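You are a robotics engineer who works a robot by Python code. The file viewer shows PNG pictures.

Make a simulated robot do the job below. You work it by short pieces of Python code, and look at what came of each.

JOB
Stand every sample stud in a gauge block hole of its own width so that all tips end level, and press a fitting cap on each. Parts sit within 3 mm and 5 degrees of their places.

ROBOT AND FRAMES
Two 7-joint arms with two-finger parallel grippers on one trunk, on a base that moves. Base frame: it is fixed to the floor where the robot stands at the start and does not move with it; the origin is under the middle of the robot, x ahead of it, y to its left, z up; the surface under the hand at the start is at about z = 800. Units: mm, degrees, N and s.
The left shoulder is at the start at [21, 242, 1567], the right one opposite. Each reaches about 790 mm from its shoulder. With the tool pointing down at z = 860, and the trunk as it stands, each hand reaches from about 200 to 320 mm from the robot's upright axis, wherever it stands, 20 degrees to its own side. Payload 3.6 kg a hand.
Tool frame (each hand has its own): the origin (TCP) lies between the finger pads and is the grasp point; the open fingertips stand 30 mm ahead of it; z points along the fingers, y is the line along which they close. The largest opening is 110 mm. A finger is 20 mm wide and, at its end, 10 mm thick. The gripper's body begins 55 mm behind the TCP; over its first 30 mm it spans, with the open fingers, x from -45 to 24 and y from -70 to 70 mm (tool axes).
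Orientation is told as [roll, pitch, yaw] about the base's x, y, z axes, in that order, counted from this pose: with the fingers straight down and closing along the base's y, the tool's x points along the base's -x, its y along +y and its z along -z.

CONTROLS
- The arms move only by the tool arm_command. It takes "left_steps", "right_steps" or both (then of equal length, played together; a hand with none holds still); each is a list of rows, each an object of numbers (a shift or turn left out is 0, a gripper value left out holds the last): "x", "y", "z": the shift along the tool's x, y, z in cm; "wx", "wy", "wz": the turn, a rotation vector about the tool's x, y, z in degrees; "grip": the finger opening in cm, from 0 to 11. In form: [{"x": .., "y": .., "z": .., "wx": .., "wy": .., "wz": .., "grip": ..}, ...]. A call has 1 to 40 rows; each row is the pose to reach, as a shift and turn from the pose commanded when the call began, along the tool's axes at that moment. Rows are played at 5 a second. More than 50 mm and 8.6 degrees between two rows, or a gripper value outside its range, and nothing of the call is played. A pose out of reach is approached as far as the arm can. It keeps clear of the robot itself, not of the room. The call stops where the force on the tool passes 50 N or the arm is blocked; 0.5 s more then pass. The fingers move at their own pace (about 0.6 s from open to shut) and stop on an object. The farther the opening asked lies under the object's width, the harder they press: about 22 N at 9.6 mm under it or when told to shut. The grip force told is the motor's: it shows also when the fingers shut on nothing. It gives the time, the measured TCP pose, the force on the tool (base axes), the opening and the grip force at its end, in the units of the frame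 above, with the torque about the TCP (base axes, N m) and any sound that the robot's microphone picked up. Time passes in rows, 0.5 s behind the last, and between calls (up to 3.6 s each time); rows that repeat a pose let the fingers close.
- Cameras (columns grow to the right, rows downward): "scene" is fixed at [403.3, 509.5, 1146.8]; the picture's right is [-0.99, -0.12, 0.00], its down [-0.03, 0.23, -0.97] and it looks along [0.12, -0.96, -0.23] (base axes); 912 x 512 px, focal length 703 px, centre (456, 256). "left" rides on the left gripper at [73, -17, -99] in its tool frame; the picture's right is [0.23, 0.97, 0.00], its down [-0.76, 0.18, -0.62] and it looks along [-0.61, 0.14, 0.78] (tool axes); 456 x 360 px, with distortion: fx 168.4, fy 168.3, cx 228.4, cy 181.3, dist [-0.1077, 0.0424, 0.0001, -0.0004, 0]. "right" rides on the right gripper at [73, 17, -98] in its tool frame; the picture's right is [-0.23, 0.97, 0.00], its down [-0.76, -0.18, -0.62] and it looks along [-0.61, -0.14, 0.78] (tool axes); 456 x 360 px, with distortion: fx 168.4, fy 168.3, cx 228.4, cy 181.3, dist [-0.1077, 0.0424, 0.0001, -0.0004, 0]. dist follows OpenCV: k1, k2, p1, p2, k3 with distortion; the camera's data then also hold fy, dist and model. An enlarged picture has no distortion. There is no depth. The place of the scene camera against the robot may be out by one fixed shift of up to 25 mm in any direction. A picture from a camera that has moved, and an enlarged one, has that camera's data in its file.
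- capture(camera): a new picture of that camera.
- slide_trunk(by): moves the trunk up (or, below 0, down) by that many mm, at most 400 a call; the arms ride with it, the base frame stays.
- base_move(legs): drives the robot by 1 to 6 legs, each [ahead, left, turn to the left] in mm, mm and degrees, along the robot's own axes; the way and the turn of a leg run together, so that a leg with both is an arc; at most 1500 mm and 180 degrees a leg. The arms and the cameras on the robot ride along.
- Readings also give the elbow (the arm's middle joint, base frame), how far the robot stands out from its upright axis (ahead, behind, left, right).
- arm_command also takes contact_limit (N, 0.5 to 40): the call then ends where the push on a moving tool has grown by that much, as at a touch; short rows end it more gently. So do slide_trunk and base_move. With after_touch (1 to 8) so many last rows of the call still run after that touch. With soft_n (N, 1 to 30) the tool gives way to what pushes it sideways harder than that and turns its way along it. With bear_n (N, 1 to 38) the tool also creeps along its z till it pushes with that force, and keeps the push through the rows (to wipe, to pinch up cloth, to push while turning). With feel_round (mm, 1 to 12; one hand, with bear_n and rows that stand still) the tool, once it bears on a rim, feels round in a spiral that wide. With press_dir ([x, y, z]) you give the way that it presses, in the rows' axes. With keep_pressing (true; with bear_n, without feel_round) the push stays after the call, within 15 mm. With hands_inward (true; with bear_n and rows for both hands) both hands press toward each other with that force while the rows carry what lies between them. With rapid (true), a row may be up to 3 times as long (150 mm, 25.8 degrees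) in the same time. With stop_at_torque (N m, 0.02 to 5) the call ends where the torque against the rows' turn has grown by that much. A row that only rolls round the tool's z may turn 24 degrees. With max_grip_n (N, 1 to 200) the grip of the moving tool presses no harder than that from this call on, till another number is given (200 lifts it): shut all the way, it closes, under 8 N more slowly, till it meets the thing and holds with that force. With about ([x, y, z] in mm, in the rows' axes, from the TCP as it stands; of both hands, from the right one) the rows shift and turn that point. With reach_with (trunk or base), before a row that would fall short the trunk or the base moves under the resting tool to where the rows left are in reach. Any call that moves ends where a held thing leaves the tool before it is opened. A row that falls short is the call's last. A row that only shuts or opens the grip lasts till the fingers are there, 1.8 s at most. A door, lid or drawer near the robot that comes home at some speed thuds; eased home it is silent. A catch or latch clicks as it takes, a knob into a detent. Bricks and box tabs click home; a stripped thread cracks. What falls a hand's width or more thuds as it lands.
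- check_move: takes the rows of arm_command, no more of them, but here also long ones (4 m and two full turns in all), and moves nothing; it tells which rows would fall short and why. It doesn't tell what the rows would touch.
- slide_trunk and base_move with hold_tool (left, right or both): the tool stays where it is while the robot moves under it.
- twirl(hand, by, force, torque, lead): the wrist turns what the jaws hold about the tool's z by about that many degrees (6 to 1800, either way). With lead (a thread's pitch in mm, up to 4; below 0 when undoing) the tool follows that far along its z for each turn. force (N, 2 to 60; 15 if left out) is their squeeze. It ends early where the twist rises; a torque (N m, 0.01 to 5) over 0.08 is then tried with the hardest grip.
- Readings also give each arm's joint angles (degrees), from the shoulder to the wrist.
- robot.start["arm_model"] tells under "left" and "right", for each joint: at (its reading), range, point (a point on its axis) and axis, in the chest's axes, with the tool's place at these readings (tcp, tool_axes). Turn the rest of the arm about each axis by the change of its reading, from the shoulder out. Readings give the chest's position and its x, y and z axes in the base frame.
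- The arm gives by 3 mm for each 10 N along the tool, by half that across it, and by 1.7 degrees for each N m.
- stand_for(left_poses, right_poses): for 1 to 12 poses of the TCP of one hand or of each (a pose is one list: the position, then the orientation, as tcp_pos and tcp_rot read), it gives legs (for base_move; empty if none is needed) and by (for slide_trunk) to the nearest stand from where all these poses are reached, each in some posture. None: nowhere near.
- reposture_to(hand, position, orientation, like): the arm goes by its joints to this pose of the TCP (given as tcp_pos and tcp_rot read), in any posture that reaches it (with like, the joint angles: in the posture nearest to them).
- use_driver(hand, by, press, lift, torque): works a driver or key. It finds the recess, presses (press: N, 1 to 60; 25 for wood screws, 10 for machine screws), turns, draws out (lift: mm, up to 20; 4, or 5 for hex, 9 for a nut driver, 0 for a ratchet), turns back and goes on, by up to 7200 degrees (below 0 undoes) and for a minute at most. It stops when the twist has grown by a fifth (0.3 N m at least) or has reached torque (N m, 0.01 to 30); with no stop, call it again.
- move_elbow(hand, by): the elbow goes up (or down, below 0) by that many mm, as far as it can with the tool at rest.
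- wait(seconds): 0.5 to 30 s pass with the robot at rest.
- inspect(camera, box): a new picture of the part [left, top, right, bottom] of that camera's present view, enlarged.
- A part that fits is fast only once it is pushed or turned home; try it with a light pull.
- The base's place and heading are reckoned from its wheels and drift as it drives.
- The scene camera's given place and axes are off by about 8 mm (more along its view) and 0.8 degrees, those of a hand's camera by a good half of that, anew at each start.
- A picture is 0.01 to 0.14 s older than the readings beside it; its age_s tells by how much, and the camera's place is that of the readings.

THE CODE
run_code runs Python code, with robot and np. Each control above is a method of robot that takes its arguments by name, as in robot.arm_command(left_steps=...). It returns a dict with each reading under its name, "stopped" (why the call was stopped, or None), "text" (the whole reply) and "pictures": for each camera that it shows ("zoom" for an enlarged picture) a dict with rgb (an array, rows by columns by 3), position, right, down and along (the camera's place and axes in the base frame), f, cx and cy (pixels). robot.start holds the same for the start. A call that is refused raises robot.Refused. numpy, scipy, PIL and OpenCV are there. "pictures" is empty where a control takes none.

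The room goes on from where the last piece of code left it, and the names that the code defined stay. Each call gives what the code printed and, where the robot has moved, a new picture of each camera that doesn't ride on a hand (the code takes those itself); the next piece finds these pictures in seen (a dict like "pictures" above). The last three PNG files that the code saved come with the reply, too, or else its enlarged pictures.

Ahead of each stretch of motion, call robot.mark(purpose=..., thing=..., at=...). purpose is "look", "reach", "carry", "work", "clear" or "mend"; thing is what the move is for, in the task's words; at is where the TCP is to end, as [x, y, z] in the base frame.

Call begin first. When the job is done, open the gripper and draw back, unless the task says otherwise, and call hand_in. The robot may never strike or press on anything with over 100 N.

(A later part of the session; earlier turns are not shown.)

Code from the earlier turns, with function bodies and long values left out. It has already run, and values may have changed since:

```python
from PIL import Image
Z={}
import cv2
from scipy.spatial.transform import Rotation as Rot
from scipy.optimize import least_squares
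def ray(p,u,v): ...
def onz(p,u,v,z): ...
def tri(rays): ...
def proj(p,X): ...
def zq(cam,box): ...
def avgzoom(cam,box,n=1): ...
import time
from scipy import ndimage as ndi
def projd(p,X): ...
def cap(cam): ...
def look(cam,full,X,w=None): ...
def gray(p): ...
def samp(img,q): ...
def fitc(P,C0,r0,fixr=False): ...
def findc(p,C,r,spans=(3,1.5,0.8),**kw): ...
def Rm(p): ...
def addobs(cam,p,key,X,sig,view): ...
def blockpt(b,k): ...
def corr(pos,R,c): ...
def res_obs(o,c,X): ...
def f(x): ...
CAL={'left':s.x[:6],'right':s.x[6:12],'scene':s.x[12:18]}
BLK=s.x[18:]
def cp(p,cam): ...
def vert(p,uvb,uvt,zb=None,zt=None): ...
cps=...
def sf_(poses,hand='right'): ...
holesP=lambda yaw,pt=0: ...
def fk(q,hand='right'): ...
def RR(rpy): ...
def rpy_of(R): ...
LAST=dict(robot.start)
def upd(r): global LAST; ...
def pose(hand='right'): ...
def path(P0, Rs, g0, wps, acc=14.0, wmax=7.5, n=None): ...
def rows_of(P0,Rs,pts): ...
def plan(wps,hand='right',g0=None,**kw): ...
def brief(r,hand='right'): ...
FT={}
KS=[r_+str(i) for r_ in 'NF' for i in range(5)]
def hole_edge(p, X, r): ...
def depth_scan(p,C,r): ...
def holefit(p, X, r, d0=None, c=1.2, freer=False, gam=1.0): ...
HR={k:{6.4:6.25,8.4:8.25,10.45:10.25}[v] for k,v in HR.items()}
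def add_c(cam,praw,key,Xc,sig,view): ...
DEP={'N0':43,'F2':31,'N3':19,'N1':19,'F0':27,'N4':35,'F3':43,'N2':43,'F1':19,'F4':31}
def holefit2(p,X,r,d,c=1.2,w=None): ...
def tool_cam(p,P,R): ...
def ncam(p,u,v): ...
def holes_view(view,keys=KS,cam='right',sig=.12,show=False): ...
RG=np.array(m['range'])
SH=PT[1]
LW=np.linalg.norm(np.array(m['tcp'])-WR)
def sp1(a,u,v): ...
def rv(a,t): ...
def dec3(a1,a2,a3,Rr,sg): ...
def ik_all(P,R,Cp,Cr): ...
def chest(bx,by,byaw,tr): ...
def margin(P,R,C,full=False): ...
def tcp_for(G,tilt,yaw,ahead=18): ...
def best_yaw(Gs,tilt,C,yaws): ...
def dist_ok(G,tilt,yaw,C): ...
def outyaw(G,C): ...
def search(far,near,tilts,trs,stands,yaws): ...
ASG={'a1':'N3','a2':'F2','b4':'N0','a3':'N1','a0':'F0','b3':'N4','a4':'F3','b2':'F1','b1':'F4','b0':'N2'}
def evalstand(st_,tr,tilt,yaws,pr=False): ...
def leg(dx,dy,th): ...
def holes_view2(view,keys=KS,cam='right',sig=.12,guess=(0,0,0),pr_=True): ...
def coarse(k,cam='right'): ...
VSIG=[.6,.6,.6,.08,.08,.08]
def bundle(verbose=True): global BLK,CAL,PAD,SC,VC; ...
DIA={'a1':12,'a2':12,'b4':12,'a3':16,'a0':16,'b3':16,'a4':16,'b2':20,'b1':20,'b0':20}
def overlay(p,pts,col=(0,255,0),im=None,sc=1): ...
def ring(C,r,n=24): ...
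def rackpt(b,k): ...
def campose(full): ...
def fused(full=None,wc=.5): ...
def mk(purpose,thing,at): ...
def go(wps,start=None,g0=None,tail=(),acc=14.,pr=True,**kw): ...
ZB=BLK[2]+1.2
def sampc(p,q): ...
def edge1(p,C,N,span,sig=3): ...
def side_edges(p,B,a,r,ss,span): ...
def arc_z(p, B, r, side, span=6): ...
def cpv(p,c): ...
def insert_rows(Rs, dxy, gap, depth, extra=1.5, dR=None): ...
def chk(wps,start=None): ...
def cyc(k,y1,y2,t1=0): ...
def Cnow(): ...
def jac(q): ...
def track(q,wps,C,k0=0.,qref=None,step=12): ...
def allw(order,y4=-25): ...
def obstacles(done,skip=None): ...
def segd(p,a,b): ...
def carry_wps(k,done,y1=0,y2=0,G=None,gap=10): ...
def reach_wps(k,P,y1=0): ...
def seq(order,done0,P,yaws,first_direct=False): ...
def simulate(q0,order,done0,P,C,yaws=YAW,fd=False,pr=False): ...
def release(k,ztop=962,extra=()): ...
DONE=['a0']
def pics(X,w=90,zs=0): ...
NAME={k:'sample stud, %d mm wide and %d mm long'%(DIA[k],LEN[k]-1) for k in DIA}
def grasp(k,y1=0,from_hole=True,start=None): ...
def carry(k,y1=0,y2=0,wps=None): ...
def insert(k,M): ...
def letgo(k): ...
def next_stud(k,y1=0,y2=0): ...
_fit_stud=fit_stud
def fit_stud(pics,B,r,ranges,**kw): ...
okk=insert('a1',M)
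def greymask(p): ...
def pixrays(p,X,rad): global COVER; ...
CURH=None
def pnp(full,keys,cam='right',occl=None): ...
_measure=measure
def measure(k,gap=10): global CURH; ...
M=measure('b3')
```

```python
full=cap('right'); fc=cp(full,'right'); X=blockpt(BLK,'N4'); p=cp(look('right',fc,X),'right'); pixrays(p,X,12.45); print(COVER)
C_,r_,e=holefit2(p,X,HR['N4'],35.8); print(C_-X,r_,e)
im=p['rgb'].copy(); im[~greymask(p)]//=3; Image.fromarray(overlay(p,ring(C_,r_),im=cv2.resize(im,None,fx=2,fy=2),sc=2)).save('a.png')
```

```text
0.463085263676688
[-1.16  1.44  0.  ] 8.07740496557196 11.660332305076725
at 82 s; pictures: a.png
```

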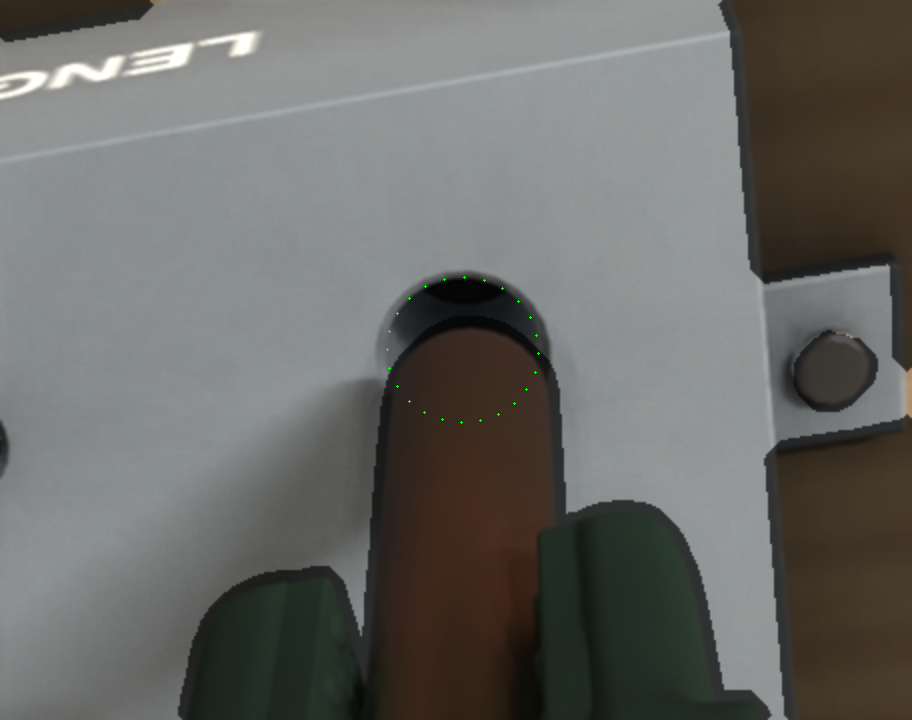

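```python
def pnp(full,keys,cam='right',occl=None):
    ob=[]
    def add(p,pr,C,k,sig,cov):
        d=Rm(p).T@(C-p['position']); ob.append(dict(pos=np.array(pr['position']),R=Rm(pr),n=d/np.linalg.norm(d),sig=sig,key=k,cov=cov))
    for k in list(keys)+([CURH] if CURH else []):
        X=blockpt(BLK,k); fc=cp(full,cam); u,v=projd(fc,X)
        if not(14<u<442 and 12<v<200) or np.linalg.norm((X-fc['position'])[:2])>215: continue
        pr=look(cam,fc,X); p=cp(pr,cam); pixrays(p,X,HR[k]+4.2); cov=COVER
        if cov<(.3 if k==CURH else .6): continue
        C,r_,e=holefit2(p,X,HR[k],DEP[k]+.8)
        if abs(r_-HR[k])<.35 and e<(15 if k==CURH else 8): add(p,pr,C,k,.1 if cov>.9 else .3,cov)
        if k==CURH:
            a0=np.arctan2(*(p['position']-X)[1::-1]); Ch,rh,eh,_=findc(p,C+[0,0,1.2],HR[k]+1.2,spans=(.7,.45),angs=a0+np.radians(np.arange(-85,86,4)),sign=0,fixr=True)
            if eh<.15: add(p,pr,Ch-[0,0,1.2],k,.25,0)
    if not ob: return np.zeros(6),ob
    so=least_squares(lambda c:np.concatenate([res_obs(o,CAL[cam]+c,blockpt(BLK,o['key'])) for o in ob]+[c/VSIG]),np.zeros(6),loss='soft_l1')
    return so.x,[(o['key'],round(float(o['cov']),2),round(float(np.linalg.norm(res_obs(o,CAL[cam]+so.x,blockpt(BLK,o['key'])))*o['sig']),2)) for o in ob]
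M=measure('b3')
assert .4<(M['B']-M['H'])[1]<1.4
okk=insert('b3',M)
if okk:
    letgo('b3'); M=next_stud('b2')
```

```text
b3 pnp [-0.97  0.94  0.28 -0.04 -0.03 -0.01] [('F2', 1.0, 0.03), ('N4', 0.46, 0.24), ('N4', 0.0, 0.1)] 
  B-H [-0.12  0.95 13.03] lean [ 0.22 -0.32] rb [-0.04 -0.04] e [0.02 0.03] z 866.51 866.47 len~ 88.7 rim [0.01 0.56] 8.96 tool [ 0.41 -0.26  0.62] [ 0.18  0.15 -0.05]
stop: None | t 85.4 pos [427.8, -63.8, 898.9] rot [-0.2, -0.3, 0.1] F [-0.5, 0.7, 3.9] T [-0.01, 0.12, -0.03] w 15.2 gf 20.0 q [-29.5, 7.3, 9.4, 124.5, 49.1, -115.5, 85.0] elb [223.4, -269.1, 1095.9] []
went in 36.6 expected 35.8
opened 30.0
stop: None | t 91.1 pos [752.0, -234.6, 869.2] rot [0.0, 0.2, 0.0] F [-0.1, -0.2, 0.5] T [-0.03, 0.03, -0.01] w 19.3 gf 21.8 q [9.6, 41.1, 27.8, 43.8, 58.9, -90.6, 29.2] elb [477.3, -228.8, 1155.5] []
stop: None | t 94.4 pos [476.5, -240.1, 928.1] rot [0.1, 0.0, -0.1] F [-0.6, -0.6, -1.8] T [-0.02, 0.04, 0.01] w 19.3 gf 22.0 q [-36.5, 2.6, 47.3, 122.5, 68.0, -117.0, 52.8] elb [193.0, -294.5, 1118.4] []
b2 pnp [-0.25 -0.    0.05 -0.   -0.01 -0.04] [('F2', 1.0, 0.04), ('F3', 1.0, 0.04), ('F4', 1.0, 0.03), ('F1', 0.62, 0.14), ('F1', 0.0, 0.05)] 
  B-H [ 2.83 -0.14 15.38] lean [-0.29 -0.06] rb [-0.04 -0.06] e [0.03 0.06] z 868.87 869.11 len~ 69.5 rim [0.7  0.04] 11.41 tool [-0.31 -0.34  0.63] [ 0.04 -0.03 -0.1 ]
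at 94 s; pictures: scene, a.png
```

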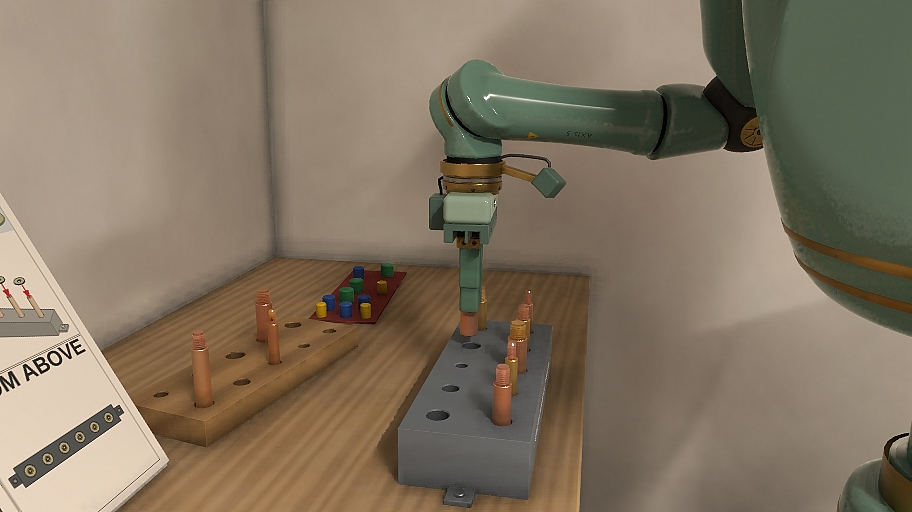

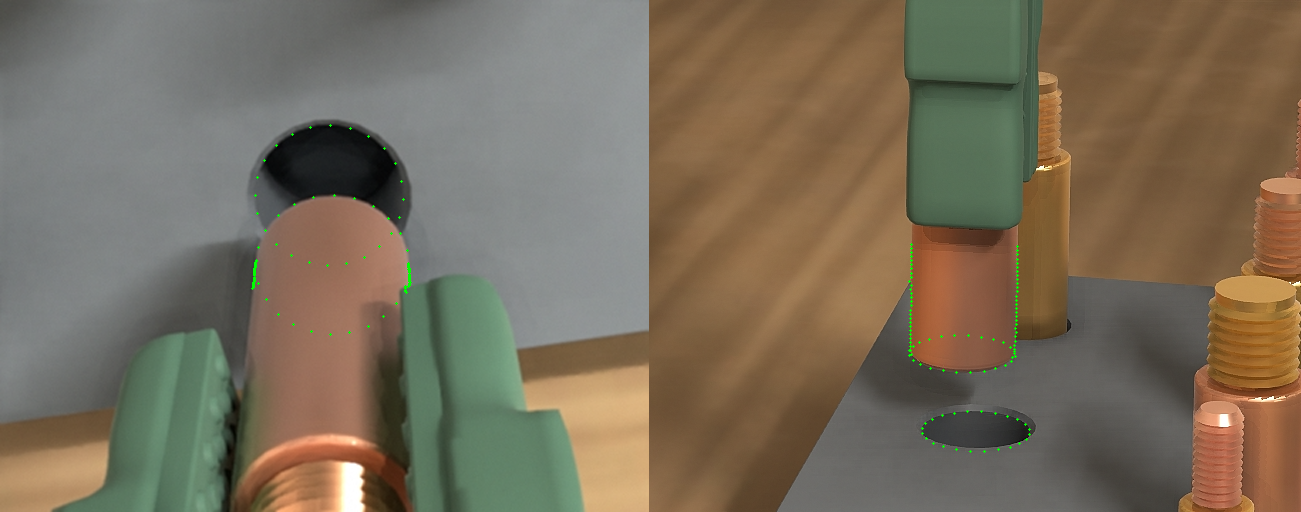

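```python
okk=insert('b2',M)
if okk:
    letgo('b2'); M=next_stud('a2')
```

```text
stop: None | t 97.1 pos [473.3, -241.6, 895.9] rot [0.1, 0.0, -0.1] F [-0.3, -0.6, 2.5] T [0.0, 0.03, -0.05] w 19.3 gf 21.4 q [-35.4, 1.3, 45.2, 116.8, 61.1, -108.8, 46.5] elb [188.5, -285.8, 1116.2] []
went in 20.7 expected 19.8
opened 34.2
stop: None | t 101.4 pos [697.6, -219.7, 883.8] rot [-0.2, 0.0, -0.1] F [-0.4, 0.0, 0.1] T [-0.03, -0.04, -0.01] w 11.2 gf 22.0 q [-4.5, 32.2, 35.4, 70.7, 62.2, -103.8, 42.9] elb [412.9, -255.7, 1118.4] []
stop: None | t 104.0 pos [480.0, -182.6, 940.7] rot [-0.1, 0.0, 0.0] F [0.9, 0.2, -0.8] T [0.01, 0.03, 0.02] w 11.2 gf 21.9 q [-33.1, 4.5, 38.7, 127.2, 67.8, -124.3, 66.5] elb [207.9, -284.6, 1109.5] []
a2 pnp [-0.69 -0.11 -0.12  0.01 -0.01 -0.04] [('F3', 1.0, 0.04), ('F4', 1.0, 0.05), ('F2', 0.7, 0.09), ('F2', 0.0, 0.06)] 
  B-H [ 1.55 -0.91 12.93] lean [0.01 0.23] rb [-0.06 -0.04] e [0.03 0.07] z 866.41 866.46 len~ 83.4 rim [0.03 0.14] 7.37 tool [-0.76 -0.69  0.09] [-0.11  0.01 -0.15]
at 104 s; pictures: scene, a.png
```

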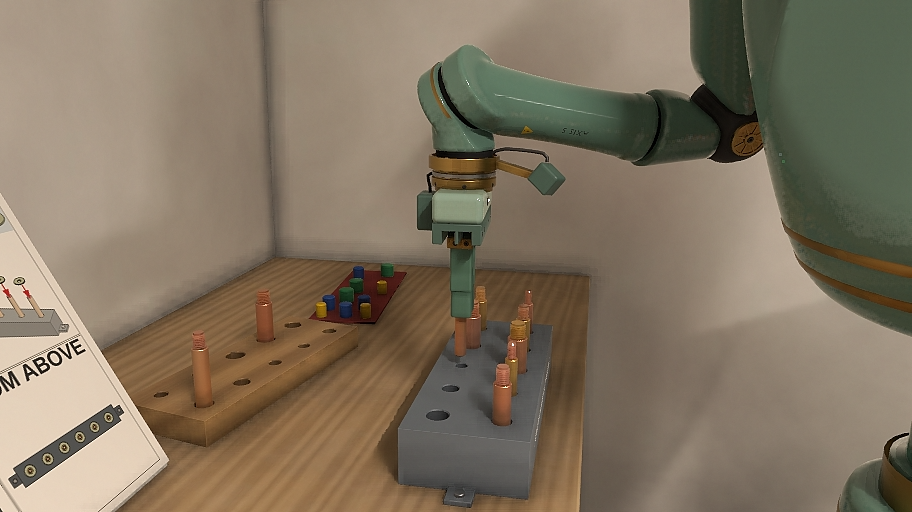

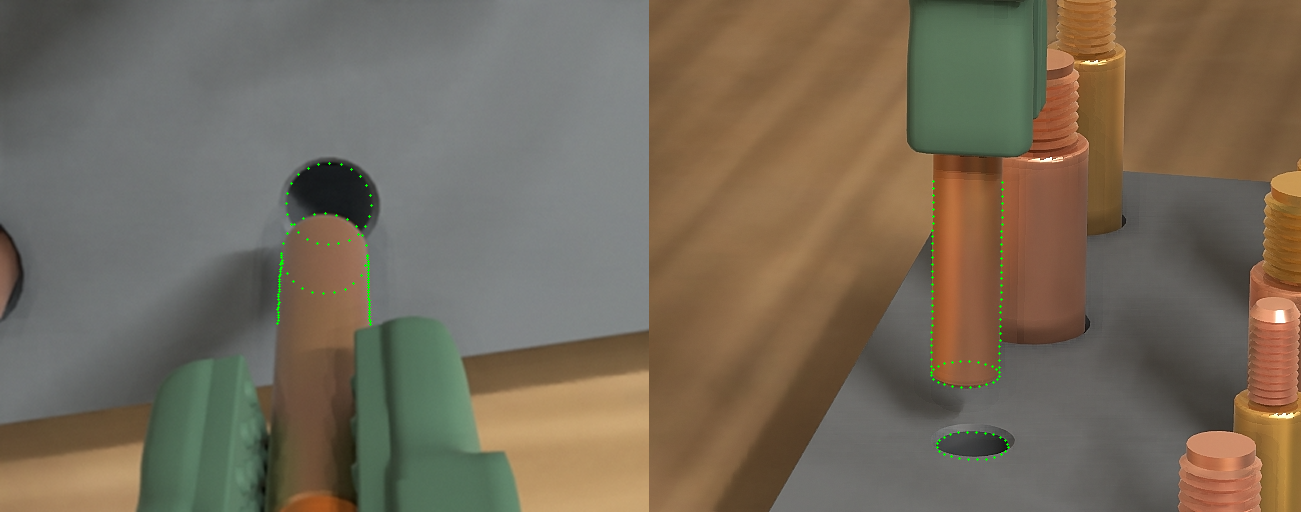

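```python
okk=insert('a2',M)
if okk:
    letgo('a2'); M=next_stud('a4')
```

```text
stop: None | t 107.2 pos [478.0, -180.8, 897.1] rot [-0.2, 0.0, -0.1] F [-0.2, 0.2, 3.1] T [0.01, 0.01, 0.05] w 11.1 gf 22.0 q [-32.5, 3.4, 35.6, 119.5, 58.2, -112.3, 58.4] elb [203.3, -276.7, 1109.3] []
went in 32.6 expected 31.8
opened 25.7
stop: None | t 111.9 pos [725.3, -107.4, 893.7] rot [-0.1, 0.0, 0.3] F [1.2, 0.6, 0.1] T [0.03, -0.04, 0.03] w 15.0 gf 20.5 q [10.4, 31.5, 21.4, 66.3, 59.0, -106.5, 54.0] elb [451.9, -194.8, 1121.6] []
stop: None | t 114.6 pos [482.9, -122.5, 953.5] rot [0.0, -0.3, -0.2] F [-0.9, 0.8, -2.5] T [0.0, -0.01, 0.01] w 15.0 gf 20.4 q [-26.9, 6.5, 29.5, 129.5, 68.8, -133.6, 81.2] elb [234.8, -261.6, 1094.0] []
a4 pnp [-0.31  0.87  0.08 -0.04 -0.02  0.  ] [('F4', 1.0, 0.03), ('F3', 0.68, 0.09), ('F3', 0.0, 0.11)] 
  B-H [ 3.92  1.65 16.29] lean [-0.29  0.21] rb [-0.1   0.62] e [0.02 0.05] z 869.77 868.78 len~ 92.4 rim [-0.11  0.29] 9.33 tool [ 0.74 -0.64  0.13] [-0.01 -0.26 -0.27]
at 115 s; pictures: scene, a.png
```

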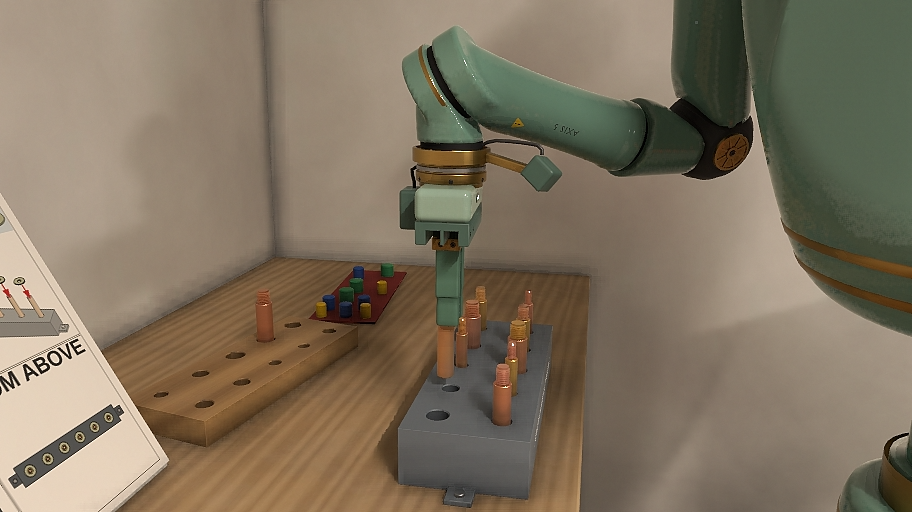

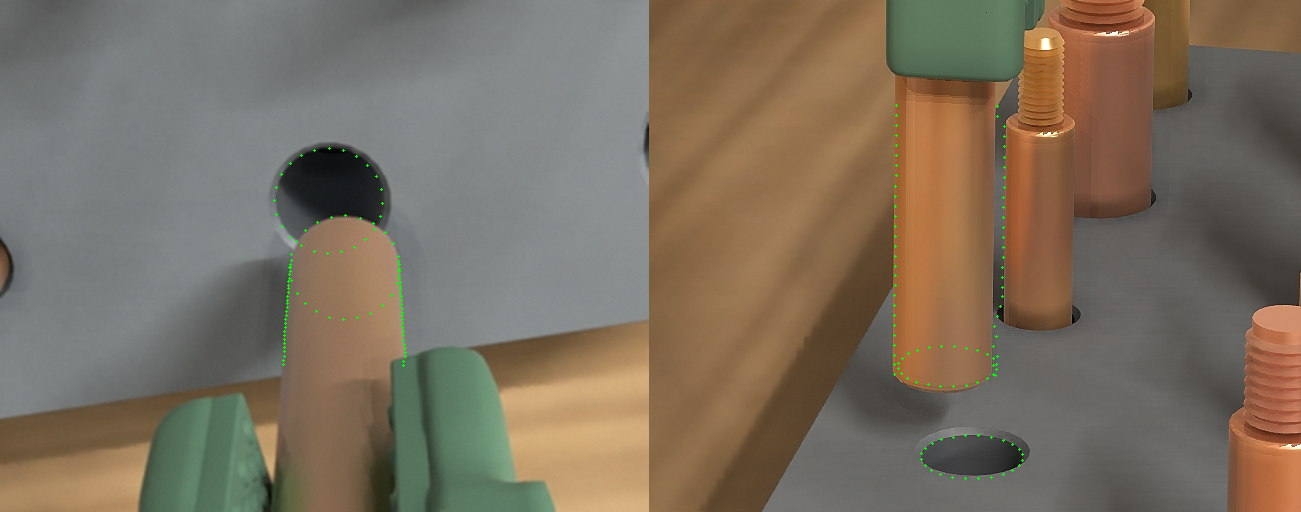

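```python
def lat_scan(p,B,r,ss,span=6):
    a=np.array([0,0,1.]); C=B+np.outer(ss,a); n=np.cross(a,C-p['position']); n/=np.linalg.norm(n,axis=1)[:,None]
    t=np.arange(-span-r-1,span+r+1,.05); v=sampc(p,proj(p,C[:,None]+n[:,None]*t[None,:,None]))
    g=ndi.gaussian_filter1d(v,4,axis=1,order=1); lum=g.mean(2,keepdims=True); g=np.sqrt(lum[...,0]**2+4*((g-lum)**2).sum(2)).mean(0)
    o=np.arange(-span,span,.05); sc_=np.interp(o+r,t,g)*np.interp(o-r,t,g); return n.mean(0)[:2],o[np.argmax(sc_)]
def fit_stud(pics,B,r,ranges,**kw):
    ranges=[(1,max(9,ranges[0][1]-12))]+list(ranges[1:])
    ls=[lat_scan(p,B,r,np.linspace(*rg,20)) for p,rg in zip(pics,ranges)]
    B=B+np.r_[np.linalg.solve(np.array([l[0] for l in ls]),[l[1] for l in ls]),0]
    return _fit_stud(pics,B,r,ranges,lean_sig=1.,spans=(.9,.6),**kw)
M=measure('a4')
```

```text
a4 pnp [-0.31  0.87  0.07 -0.04 -0.02  0.  ] [('F4', 1.0, 0.03), ('F3', 0.68, 0.09), ('F3', 0.0, 0.11)] 
  B-H [ 4.86  1.4  13.97] lean [-0.33  0.28] rb [-0.01 -0.04] e [0.04 0.07] z 867.45 868.67 len~ 94.8 rim [0.04 0.27] 9.39 tool [ 0.74 -0.64  0.13] [-0.01 -0.26 -0.27]
at 115 s; pictures: a.png
```

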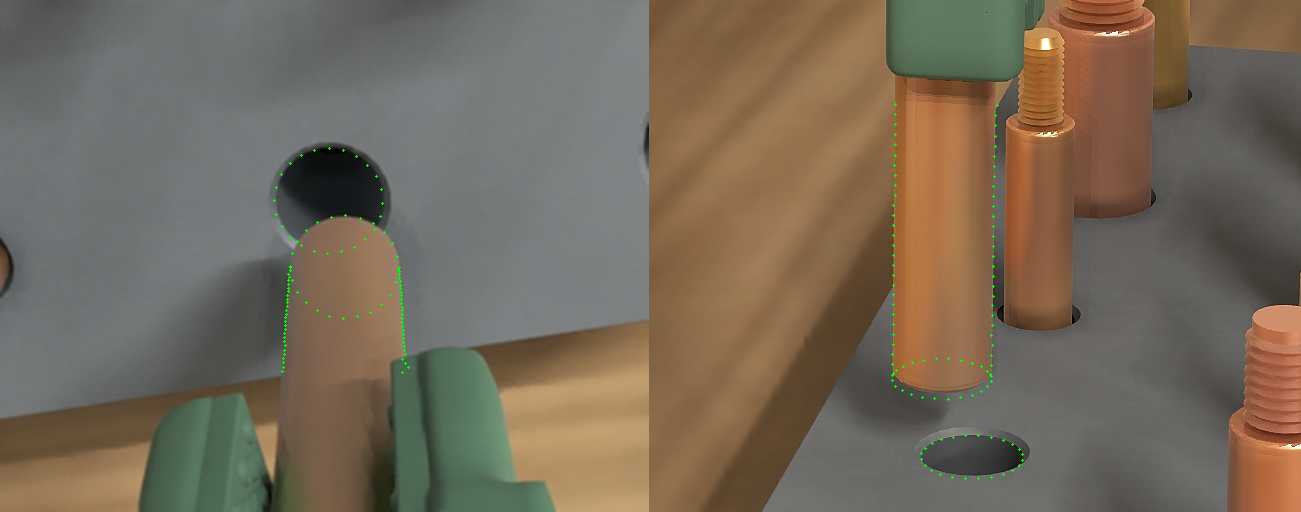

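```python
M['gap']=869.0-1-ZB; M['B'][:2]+=[-.1,-.15]
okk=insert('a4',M)
if okk:
    letgo('a4'); M=next_stud('b1')
```

```text
stop: None | t 118.4 pos [478.9, -125.8, 895.5] rot [0.5, 0.2, -0.2] F [2.3, 2.0, 2.3] T [0.03, -0.06, -0.02] w 15.0 gf 20.7 q [-28.6, 5.9, 26.4, 119.7, 56.3, -114.7, 68.8] elb [226.4, -266.8, 1097.4] []
went in 44.0 expected 43.8
opened 30.2
stop: None | t 123.9 pos [737.8, -287.0, 882.2] rot [-0.5, 0.4, 0.1] F [-0.1, -1.2, -0.2] T [-0.1, 0.04, -0.01] w 19.2 gf 21.8 q [1.5, 41.5, 36.9, 49.0, 61.0, -94.7, 26.4] elb [459.7, -261.4, 1154.3] []
stop: None | t 127.0 pos [485.6, -70.1, 943.6] rot [0.2, -0.3, 0.2] F [0.0, -0.1, -2.3] T [0.0, -0.03, -0.03] w 19.2 gf 22.2 q [-20.2, 5.9, 21.1, 126.0, 64.0, -135.2, 86.7] elb [249.6, -232.4, 1078.8] []
b1 pnp [-0.9   0.63  0.13 -0.03 -0.03 -0.01] [('F4', 0.57, 0.17), ('F4', 0.0, 0.08)] 
  B-H [ 2.01 -2.51 15.84] lean [-0.94  0.13] rb [-0.03 -0.03] e [0.03 0.05] z 869.32 870.66 len~ 83.0 rim [-0.31  0.68] 10.75 tool [ 0.68 -0.27  0.02] [ 0.19 -0.27  0.12]
at 127 s; pictures: scene, a.png
```

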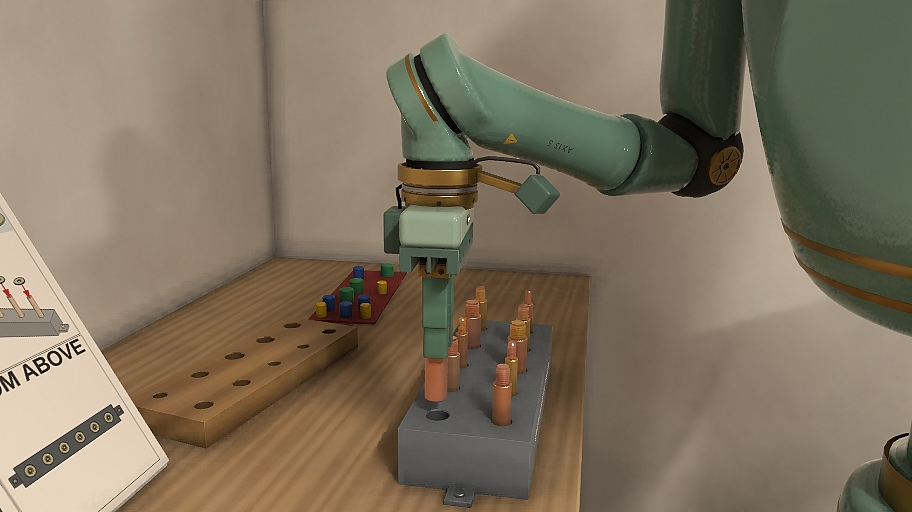

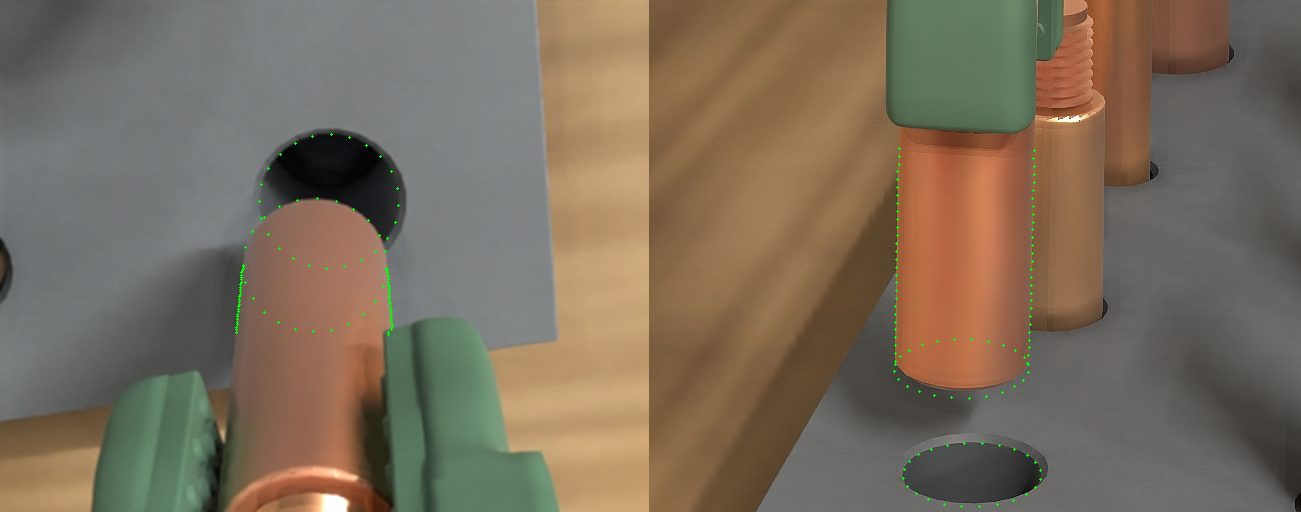

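```python
M['gap']=870.6-1-ZB; M['lean'][1]=0
okk=insert('b1',M)
full,pw,ps=pics(M['H']+[0,0,25],w=90)
print(LAST['chest position'],LAST['stands out'],LAST['left_tcp_pos'],LAST['left_elbow'],LAST['robot x, y, heading'],LAST['trunk travel left (down, up)'])
```

```text
stop: stopped in row 16 (right hand): the force on the tool changed by as much as was asked; the commanded pose now lies on the row's line, as far along as the tool got | t 130.8 pos [485.5, -66.9, 895.3] rot [0.2, 0.6, 0.1] F [2.2, -0.8, -1.9] T [0.03, -0.09, -0.02] w 19.2 gf 21.8 q [-21.1, 7.4, 17.7, 117.3, 55.0, -120.2, 79.0] elb [255.3, -238.8, 1079.7] []
went in 32.7 expected 31.8
[80.2, 3.2, 1374.6] [277.0, 326.0, 611.0, 417.0] [-67.6, 358.3, 963.7] [-335.0, 345.5, 1269.4] [72.2, -7.1, 49.9] [-489.0, 274.0]
at 131 s; pictures: scene, a.png
```

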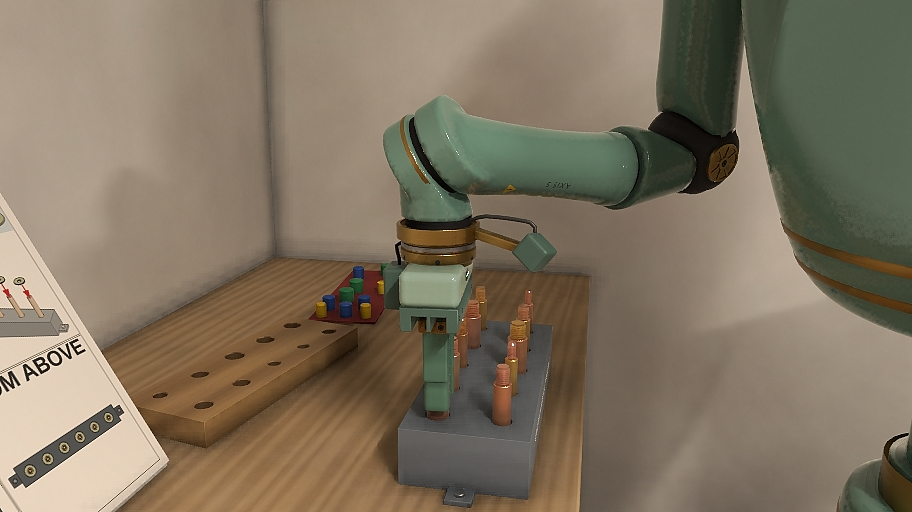

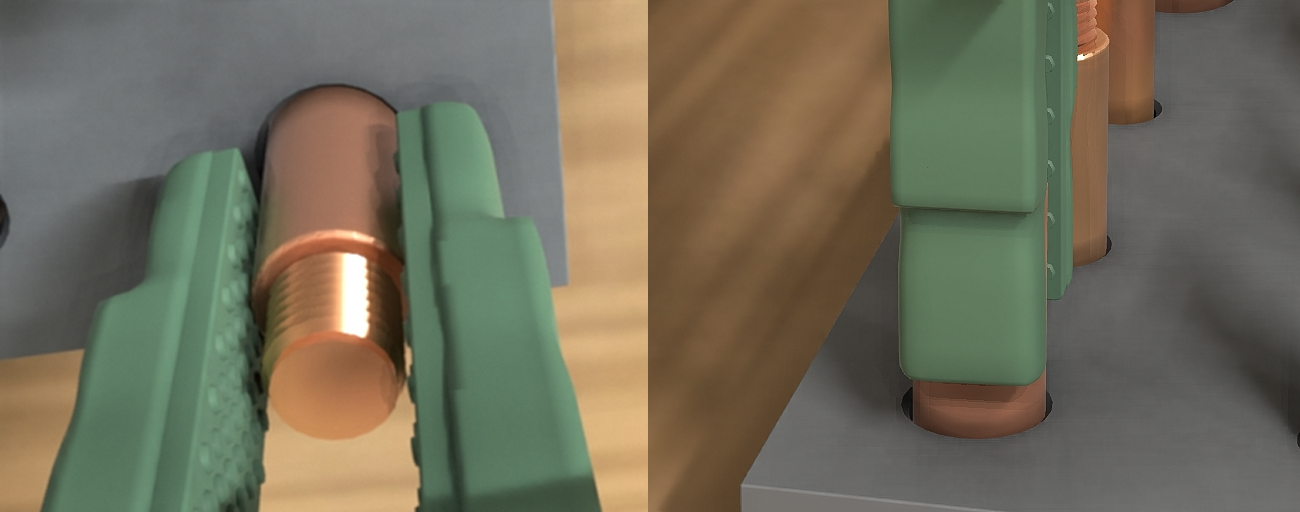

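```python
sc=cp(Z['s_caps'],'scene')
def cpview(p,view,stand):
    q=dict(p); pos,R=corr(np.array(p['position']),Rm(p),CAL['right']+VC[view])
    if stand in SC: A=Rot.from_rotvec(np.radians(SC[stand][3:])).as_matrix(); pos=A@pos+SC[stand][:3]; R=A@R
    q['position']=pos; q['right'],q['down'],q['along']=R.T; return q
p0=cpview(FT['r_neg110'],'right0',0); p1=cpview(FT['r_neg40'],'right1',0)
for k,p_,uv in [('g0',p0,(704,516)),('u0',p0,(831,600)),('y2',p1,(68,520))]:
    print(k,tri([ray(p_,uv[0]/2-.25,uv[1]/2-.25),ray(sc,*cps[k])]))
ZC=822.5
CP={k:onz(sc,*v,ZC) for k,v in cps.items()}; print(CP)
def chest(bx,by,byaw,tr):
    t=-tr; pit=.12+.85*(t/140)**2.1; x=.4+7*(pit-.12)
    A=Rot.from_euler('z',byaw,degrees=True).as_matrix()
    return np.array([bx,by,0])+A@[x,0,1567-t],A@Rot.from_euler('y',pit,degrees=True).as_matrix()
import itertools
COL={'y':['N0','N3','F2'],'u':['N1','N4','F0','F3'],'g':['N2','F1','F4']}
def dm(P,C):
    d=np.linalg.norm(np.array(P)+[0,0,LW]-(C[0]+C[1]@SH)); return min((d-242)*1.,(603-d)*1.)
def plan_caps(st_,trs):
    Cs=[chest(*st_,t) for t in trs]
    mc={k:[dm(np.r_[v[:2],838],C) for C in Cs] for k,v in CP.items()}
    ms={h:[min(dm(np.r_[blockpt(BLK,h)[:2],z],C) for z in (925,955)) for C in Cs] for h in KS}
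    out=[];tot=99
    for c,hs_ in COL.items():
        ks=[k for k in CP if k[0]==c]; best=None
        for perm in itertools.permutations(hs_):
            v=[max((min(mc[k][i],ms[h][i]),i) for i in range(len(trs))) for k,h in zip(ks,perm)]; s_=sorted(x[0] for x in v)
            if best is None or s_>best[0]: best=(s_,[(k,h,trs[x[1]],round(x[0])) for k,h,x in zip(ks,perm,v)])
        tot=min(tot,best[0][0]); out+=best[1]
    return round(tot,1),out
rs=[]
for st_ in [(bx,by,a) for bx in (55,75,90) for by in (-140,-160) for a in (5,15,25,35)]:
    for trs in itertools.combinations(range(-200,-561,-30),2):
        v,o=plan_caps(st_,trs); rs.append((v,st_,trs,o))
rs.sort(key=lambda x:-x[0])
for r_ in rs[:5]: print(r_)
for r_ in [x for x in rs if x[1][0]<=75][:4]: print(r_)
```

```text
g0 (array([ 670.72, -687.46,  823.59]), [np.float64(0.9858120462093303), np.float64(0.9858120462091623)])
u0 (array([ 715.95, -661.43,  823.68]), [np.float64(1.1752680344293738), np.float64(1.175268034429081)])
y2 (array([ 717.17, -451.59,  824.42]), [np.float64(0.7911495013527393), np.float64(0.7911495013528184)])
{'g0': array([ 672.93, -693.81,  822.5 ]), 'g1': array([ 701.94, -590.15,  822.5 ]), 'g2': array([ 703.73, -536.49,  822.5 ]), 'u0': array([ 718.77, -668.59,  822.5 ]), 'u1': array([ 666.32, -503.08,  822.5 ]), 'u2': array([ 684.48, -465.75,  822.5 ]), 'y0': array([ 657.38, -586.36,  822.5 ]), 'y1': array([ 654.37, -464.88,  822.5 ]), 'y2': array([ 720.15, -458.44,  822.5 ]), 'u3': array([ 719.39, -494.55,  822.5 ])}
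(np.float64(35.0), (90, -160, 5), (-320, -530), [('y0', 'N3', -530, 102), ('y1', 'N0', -320, 44), ('y2', 'F2', -530, 94), ('u0', 'N4', -530, 38), ('u1', 'N1', -320, 46), ('u2', 'F0', -320, 35), ('u3', 'F3', -530, 100), ('g0', 'N2', -530, 56), ('g1', 'F1', -530, 58), ('g2', 'F4', -530, 105)])
(np.float64(35.0), (90, -160, 5), (-320, -560), [('y0', 'N3', -560, 103), ('y1', 'N0', -320, 44), ('y2', 'F2', -560, 94), ('u0', 'N4', -560, 47), ('u1', 'N1', -320, 46), ('u2', 'F0', -320, 35), ('u3', 'F3', -560, 111), ('g0', 'N2', -560, 58), ('g1', 'F1', -560, 58), ('g2', 'F4', -560, 115)])
(np.float64(34.4), (75, -160, 5), (-350, -560), [('y0', 'N3', -560, 112), ('y1', 'N0', -350, 42), ('y2', 'F2', -560, 102), ('u0', 'F0', -560, 34), ('u1', 'N1', -350, 49), ('u2', 'N4', -560, 136), ('u3', 'F3', -560, 96), ('g0', 'N2', -560, 60), ('g1', 'F1', -560, 70), ('g2', 'F4', -560, 101)])
(np.float64(34.2), (55, -160, 15), (-320, -560), [('y0', 'N3', -560, 80), ('y1', 'N0', -320, 35), ('y2', 'F2', -560, 75), ('u0', 'N4', -560, 34), ('u1', 'N1', -320, 46), ('u2', 'F0', -320, 37), ('u3', 'F3', -560, 106), ('g0', 'N2', -560, 37), ('g1', 'F1', -560, 43), ('g2', 'F4', -560, 108)])
(np.float64(32.1), (90, -140, 5), (-320, -560), [('y0', 'N3', -560, 88), ('y1', 'N0', -320, 38), ('y2', 'F2', -560, 82), ('u0', 'N4', -560, 37), ('u1', 'N1', -320, 41), ('u2', 'F0', -320, 32), ('u3', 'F3', -560, 106), ('g0', 'N2', -560, 44), ('g1', 'F1', -560, 49), ('g2', 'F4', -560, 109)])
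(np.float64(34.4), (75, -160, 5), (-350, -560), [('y0', 'N3', -560, 112), ('y1', 'N0', -350, 42), ('y2', 'F2', -560, 102), ('u0', 'F0', -560, 34), ('u1', 'N1', -350, 49), ('u2', 'N4', -560, 136), ('u3', 'F3', -560, 96), ('g0', 'N2', -560, 60), ('g1', 'F1', -560, 70), ('g2', 'F4', -560, 101)])
(np.float64(34.2), (55, -160, 15), (-320, -560), [('y0', 'N3', -560, 80), ('y1', 'N0', -320, 35), ('y2', 'F2', -560, 75), ('u0', 'N4', -560, 34), ('u1', 'N1', -320, 46), ('u2', 'F0', -320, 37), ('u3', 'F3', -560, 106), ('g0', 'N2', -560, 37), ('g1', 'F1', -560, 43), ('g2', 'F4', -560, 108)])
(np.float64(32.0), (75, -160, 5), (-320, -560), [('y0', 'N3', -560, 112), ('y1', 'N0', -320, 49), ('y2', 'F2', -560, 102), ('u0', 'F0', -560, 34), ('u1', 'N1', -320, 32), ('u2', 'N4', -560, 136), ('u3', 'F3', -560, 96), ('g0', 'N2', -560, 60), ('g1', 'F1', -560, 70), ('g2', 'F4', -560, 101)])
(np.float64(29.1), (75, -160, 5), (-380, -560), [('y0', 'N0', -380, 29), ('y1', 'N3', -560, 112), ('y2', 'F2', -560, 102), ('u0', 'F0', -560, 34), ('u1', 'N1', -380, 59), ('u2', 'N4', -560, 136), ('u3', 'F3', -560, 96), ('g0', 'N2', -560, 60), ('g1', 'F1', -560, 70), ('g2', 'F4', -560, 101)])
at 131 s; pictures: none, as the robot has not moved
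```

```python
for k in CP: CP[k]=onz(sc,*cps[k],823.6)
def margin(P,R,C,full=False):
    s=ik_all(np.array(P,float),R,*C)
    if s is None: return (-50,None,None) if full else -50
    q,ok,E,Ec,d=s
    mg=np.minimum(q-RG[:,0],RG[:,1]-q); mg[:,3]=np.minimum(RG[3,1]-q[:,3],(603-d)/2.)*1.5; mg[:,5]*=.6
    wall=-749-(E[:,0]-317)*.07
    t=np.min(np.c_[mg,(E[:,2]-930)/4,(E[:,1]-wall-75)/3,(-Ec[:,1]-215)/3],1); t[~ok]=-40
    i=np.argmax(t); return (t[i],q[i],E[i]) if full else t[i]
RY=RR([0,0,-30]); TRS=list(range(-200,-501,-30)); t0=time.time(); rs=[]
for st_ in [(bx,by,a) for bx in (75,90) for by in (-135,-160) for a in (5,15,25,35)]:
    Cs=[chest(*st_,t) for t in TRS]
    mc={k:[margin(np.r_[v[:2],838],RY,C) for C in Cs] for k,v in CP.items()}
    ms={h:[min(margin(np.r_[blockpt(BLK,h)[:2],z],RY,C) for z in (925,955)) for C in Cs] for h in KS}
    for n in (2,3):
        for idx in itertools.combinations(range(len(TRS)),n):
            out=[];tot=99
            for c,hs_ in COL.items():
                ks=[k for k in CP if k[0]==c]; best=None
                for perm in itertools.permutations(hs_):
                    v=[max((min(mc[k][i],ms[h][i]),i) for i in idx) for k,h in zip(ks,perm)]; s_=sorted(x[0] for x in v)
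                    if best is None or s_>best[0]: best=(s_,[(k,h,TRS[x[1]],round(x[0])) for k,h,x in zip(ks,perm,v)])
                tot=min(tot,best[0][0]); out+=best[1]
            rs.append((round(float(tot),1),n,st_,[TRS[i] for i in idx],out))
rs.sort(key=lambda x:-x[0])
for n in (2,3):
    seen_=set()
    for r_ in [x for x in rs if x[1]==n]:
        if r_[2] not in seen_ and len(seen_)<5: seen_.add(r_[2]); print(r_)
print(time.time()-t0)
```

```text
(10.0, 2, (75, -160, 15), [-260, -440], [('y0', 'N3', -440, 15), ('y1', 'N0', -260, 18), ('y2', 'F2', -440, 20), ('u0', 'N4', -440, 10), ('u1', 'F0', -260, 22), ('u2', 'N1', -260, 12), ('u3', 'F3', -440, 22), ('g0', 'N2', -440, 11), ('g1', 'F1', -440, 14), ('g2', 'F4', -440, 17)])
(9.8, 2, (90, -160, 15), [-230, -410], [('y0', 'N3', -410, 10), ('y1', 'N0', -230, 22), ('y2', 'F2', -410, 16), ('u0', 'N4', -410, 10), ('u1', 'F0', -230, 17), ('u2', 'N1', -230, 11), ('u3', 'F3', -410, 20), ('g0', 'N2', -410, 10), ('g1', 'F1', -410, 13), ('g2', 'F4', -410, 15)])
(8.2, 2, (90, -135, 5), [-290, -500], [('y0', 'N3', -500, 15), ('y1', 'N0', -290, 17), ('y2', 'F2', -500, 23), ('u0', 'F0', -500, 8), ('u1', 'N1', -290, 18), ('u2', 'N4', -290, 10), ('u3', 'F3', -500, 22), ('g0', 'N2', -500, 13), ('g1', 'F1', -500, 16), ('g2', 'F4', -500, 11)])
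(5.2, 2, (90, -135, 15), [-290, -440], [('y0', 'N0', -290, 5), ('y1', 'F2', -290, 19), ('y2', 'N3', -440, 14), ('u0', 'N4', -440, 12), ('u1', 'N1', -290, 10), ('u2', 'F0', -290, 21), ('u3', 'F3', -440, 20), ('g0', 'F1', -440, 6), ('g1', 'F4', -440, 20), ('g2', 'N2', -290, 6)])
(5.1, 2, (90, -160, 25), [-230, -350], [('y0', 'N0', -230, 11), ('y1', 'F2', -230, 16), ('y2', 'N3', -350, 6), ('u0', 'N4', -350, 6), ('u1', 'N1', -230, 13), ('u2', 'F0', -230, 25), ('u3', 'F3', -350, 12), ('g0', 'F1', -350, 7), ('g1', 'F4', -350, 13), ('g2', 'N2', -230, 5)])
(12.3, 3, (75, -160, 15), [-260, -410, -500], [('y0', 'N3', -500, 15), ('y1', 'N0', -260, 18), ('y2', 'F2', -500, 20), ('u0', 'N4', -500, 13), ('u1', 'F0', -260, 22), ('u2', 'N1', -260, 12), ('u3', 'F3', -410, 20), ('g0', 'N2', -410, 12), ('g1', 'F1', -410, 17), ('g2', 'F4', -500, 18)])
(10.5, 3, (90, -160, 15), [-230, -410, -470], [('y0', 'N3', -470, 15), ('y1', 'N0', -230, 22), ('y2', 'F2', -470, 18), ('u0', 'N4', -470, 13), ('u1', 'F0', -230, 17), ('u2', 'N1', -230, 11), ('u3', 'F3', -470, 21), ('g0', 'N2', -410, 10), ('g1', 'F1', -410, 13), ('g2', 'F4', -470, 18)])
(9.6, 3, (75, -135, 15), [-260, -380, -470], [('y0', 'N3', -470, 17), ('y1', 'N0', -260, 16), ('y2', 'F2', -380, 19), ('u0', 'N4', -470, 11), ('u1', 'F0', -260, 18), ('u2', 'N1', -260, 12), ('u3', 'F3', -470, 20), ('g0', 'F4', -470, 24), ('g1', 'N2', -380, 10), ('g2', 'F1', -380, 17)])
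(9.6, 3, (90, -135, 5), [-290, -380, -500], [('y0', 'N3', -500, 15), ('y1', 'N0', -290, 17), ('y2', 'F2', -380, 25), ('u0', 'F3', -500, 14), ('u1', 'N1', -290, 18), ('u2', 'N4', -290, 10), ('u3', 'F0', -380, 20), ('g0', 'N2', -500, 13), ('g1', 'F1', -500, 16), ('g2', 'F4', -380, 13)])
(7.3, 3, (90, -135, 15), [-230, -380, -440], [('y0', 'N3', -440, 14), ('y1', 'N0', -230, 20), ('y2', 'F2', -380, 19), ('u0', 'N4', -440, 12), ('u1', 'N1', -230, 13), ('u2', 'F0', -230, 8), ('u3', 'F3', -440, 20), ('g0', 'N2', -380, 7), ('g1', 'F1', -380, 13), ('g2', 'F4', -380, 20)])
10.950531482696533
at 131 s; pictures: none, as the robot has not moved
```

```python
mk('clear',NAME['b1']+', standing in its hole',[485,-67,990])
r=release('b1',990); DONE.append('b1')
HK={h:k for k,h in ASG.items()}
psA=zq('scene',[415,275,560,435]); pa=cp(psA,'scene')
im=overlay(pa,np.vstack([ring(np.r_[blockpt(BLK,h)[:2],906.4],DIA[HK[h]]/2-3) for h in KS]),sc=2); Image.fromarray(im[:,400:1450]).save('a.png')
full=cap('right'); Image.fromarray(full['rgb']).resize((912,720),Image.BICUBIC).save('f1.png')
```

```text
stop: None | t 133.4 pos [483.5, -65.7, 990.8] rot [0.1, 0.6, 0.1] F [0.2, -0.6, -0.1] T [-0.03, 0.02, 0.02] w 34.2 gf 0.1 q [-18.0, 10.1, 21.0, 133.1, 88.3, -159.1, 111.2] elb [277.0, -238.2, 1079.4] []
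at 133 s; pictures: scene, a.png, f1.png
```

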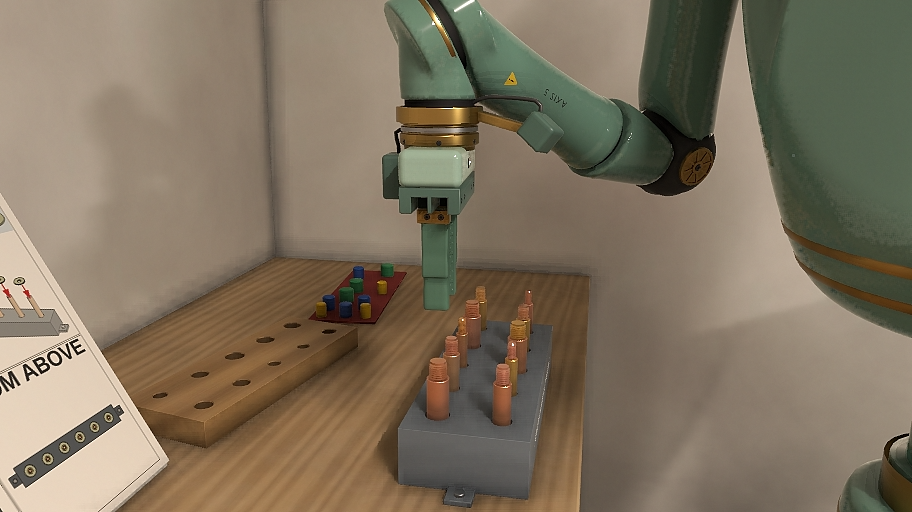

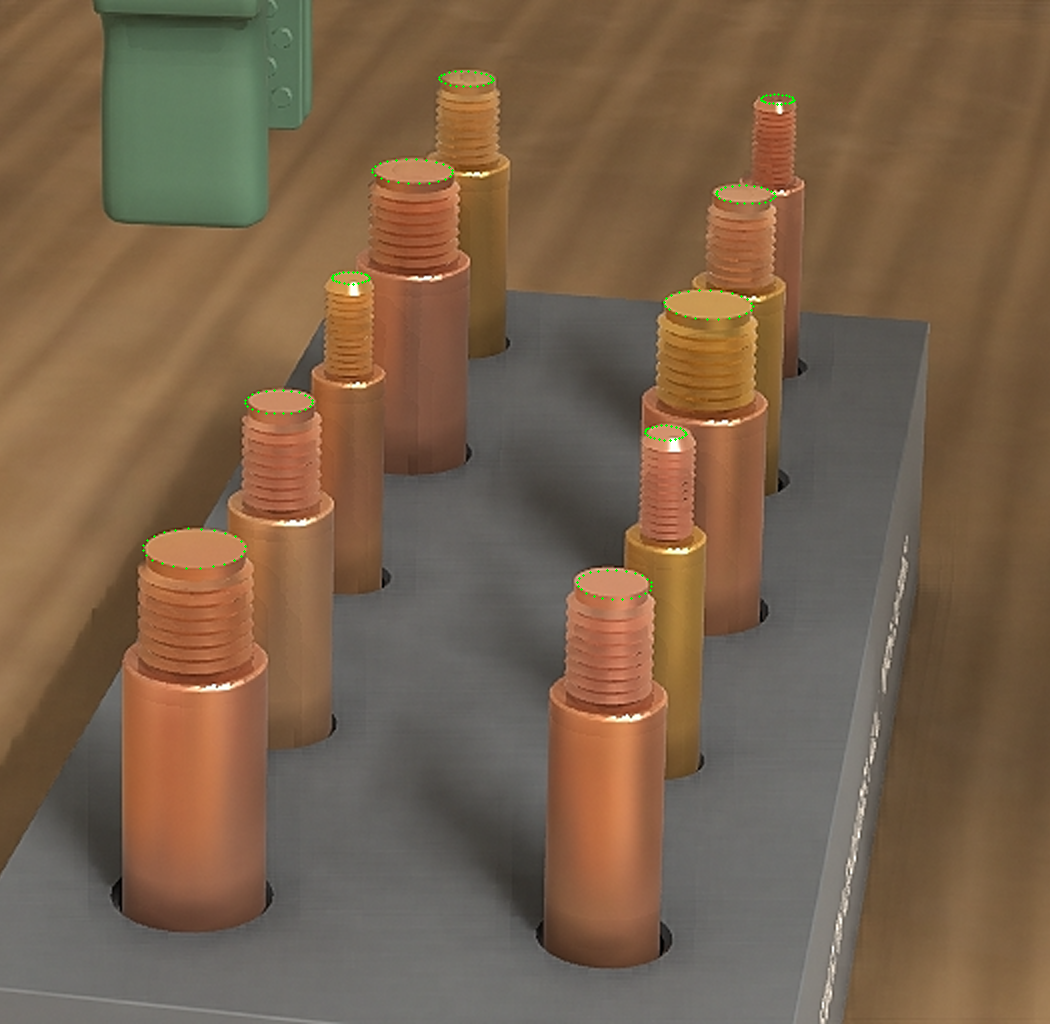

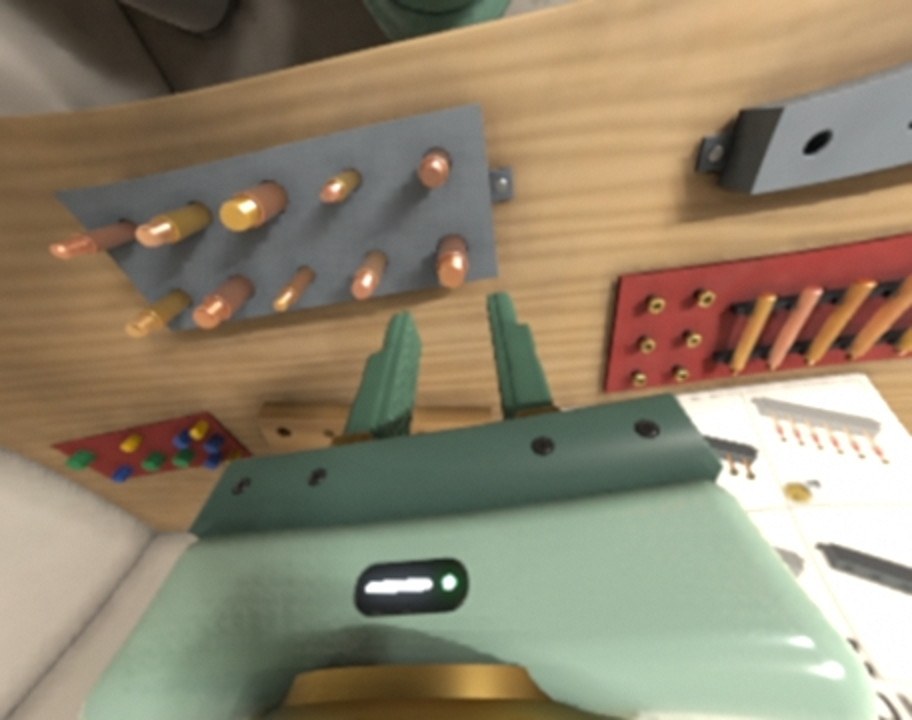

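```python
ZTIP=906.4
bx,by,bh=LAST['robot x, y, heading']
d=Rot.from_euler('z',-bh,degrees=True).apply([77-bx,-162-by,0]); lg=leg(d[0],d[1],14-bh); print(lg)
mk('reach','caps (driving right to reach them)',[376,-456,990])
r=upd(robot.base_move(legs=[lg])); brief(r); print(r['robot x, y, heading'],r['chest position'],r['stands out'])
if not r['stopped']:
    mk('reach','caps (lowering the trunk to reach them)',[376,-456,920])
    r=upd(robot.slide_trunk(by=-70)); brief(r); print(r['robot x, y, heading'],r['chest position'],r['chest axes'],r['stands out'],r['trunk travel left (down, up)'],r['left_tcp_pos'],r['left_elbow'])
full=cap('right'); Image.fromarray(np.hstack([cap('left')['rgb'],full['rgb']])).resize((1824,720),Image.BICUBIC).save('f1.png')
```

```text
[-79.18596688495383, -136.19121117574122, -35.9]
stop: None | t 135.7 pos [373.6, -455.0, 989.4] rot [0.1, 0.6, -36.4] F [-0.2, 0.4, 1.4] T [0.03, 0.01, -0.01] w 34.2 gf 0.1 q [-18.0, 9.7, 21.1, 133.0, 87.6, -158.7, 110.4] elb [103.2, -470.5, 1078.4] []
[77.1, -163.8, 13.6] [88.7, -157.4, 1375.0] [278.0, 327.0, 612.0, 412.0]
stop: None | t 137.1 pos [372.6, -454.7, 920.2] rot [0.1, 0.5, -36.4] F [1.0, -0.9, 0.0] T [-0.02, 0.0, 0.04] w 34.2 gf 0.0 q [-30.4, 62.0, -0.2, 134.5, 78.4, -99.3, 119.2] elb [182.6, -666.7, 1167.6] []
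[77.1, -163.6, 13.6] [98.6, -155.4, 1305.5] [[0.9699, 0.2355, -0.0619], [-0.2359, 0.9718, -0.0002], [0.0601, 0.0148, 0.9981]] [277.0, 327.0, 617.0, 596.0] [-418.0, 345.0] [180.4, 214.6, 894.5] [-10.5, 378.0, 1226.7]
at 137 s; pictures: scene, f1.png
```

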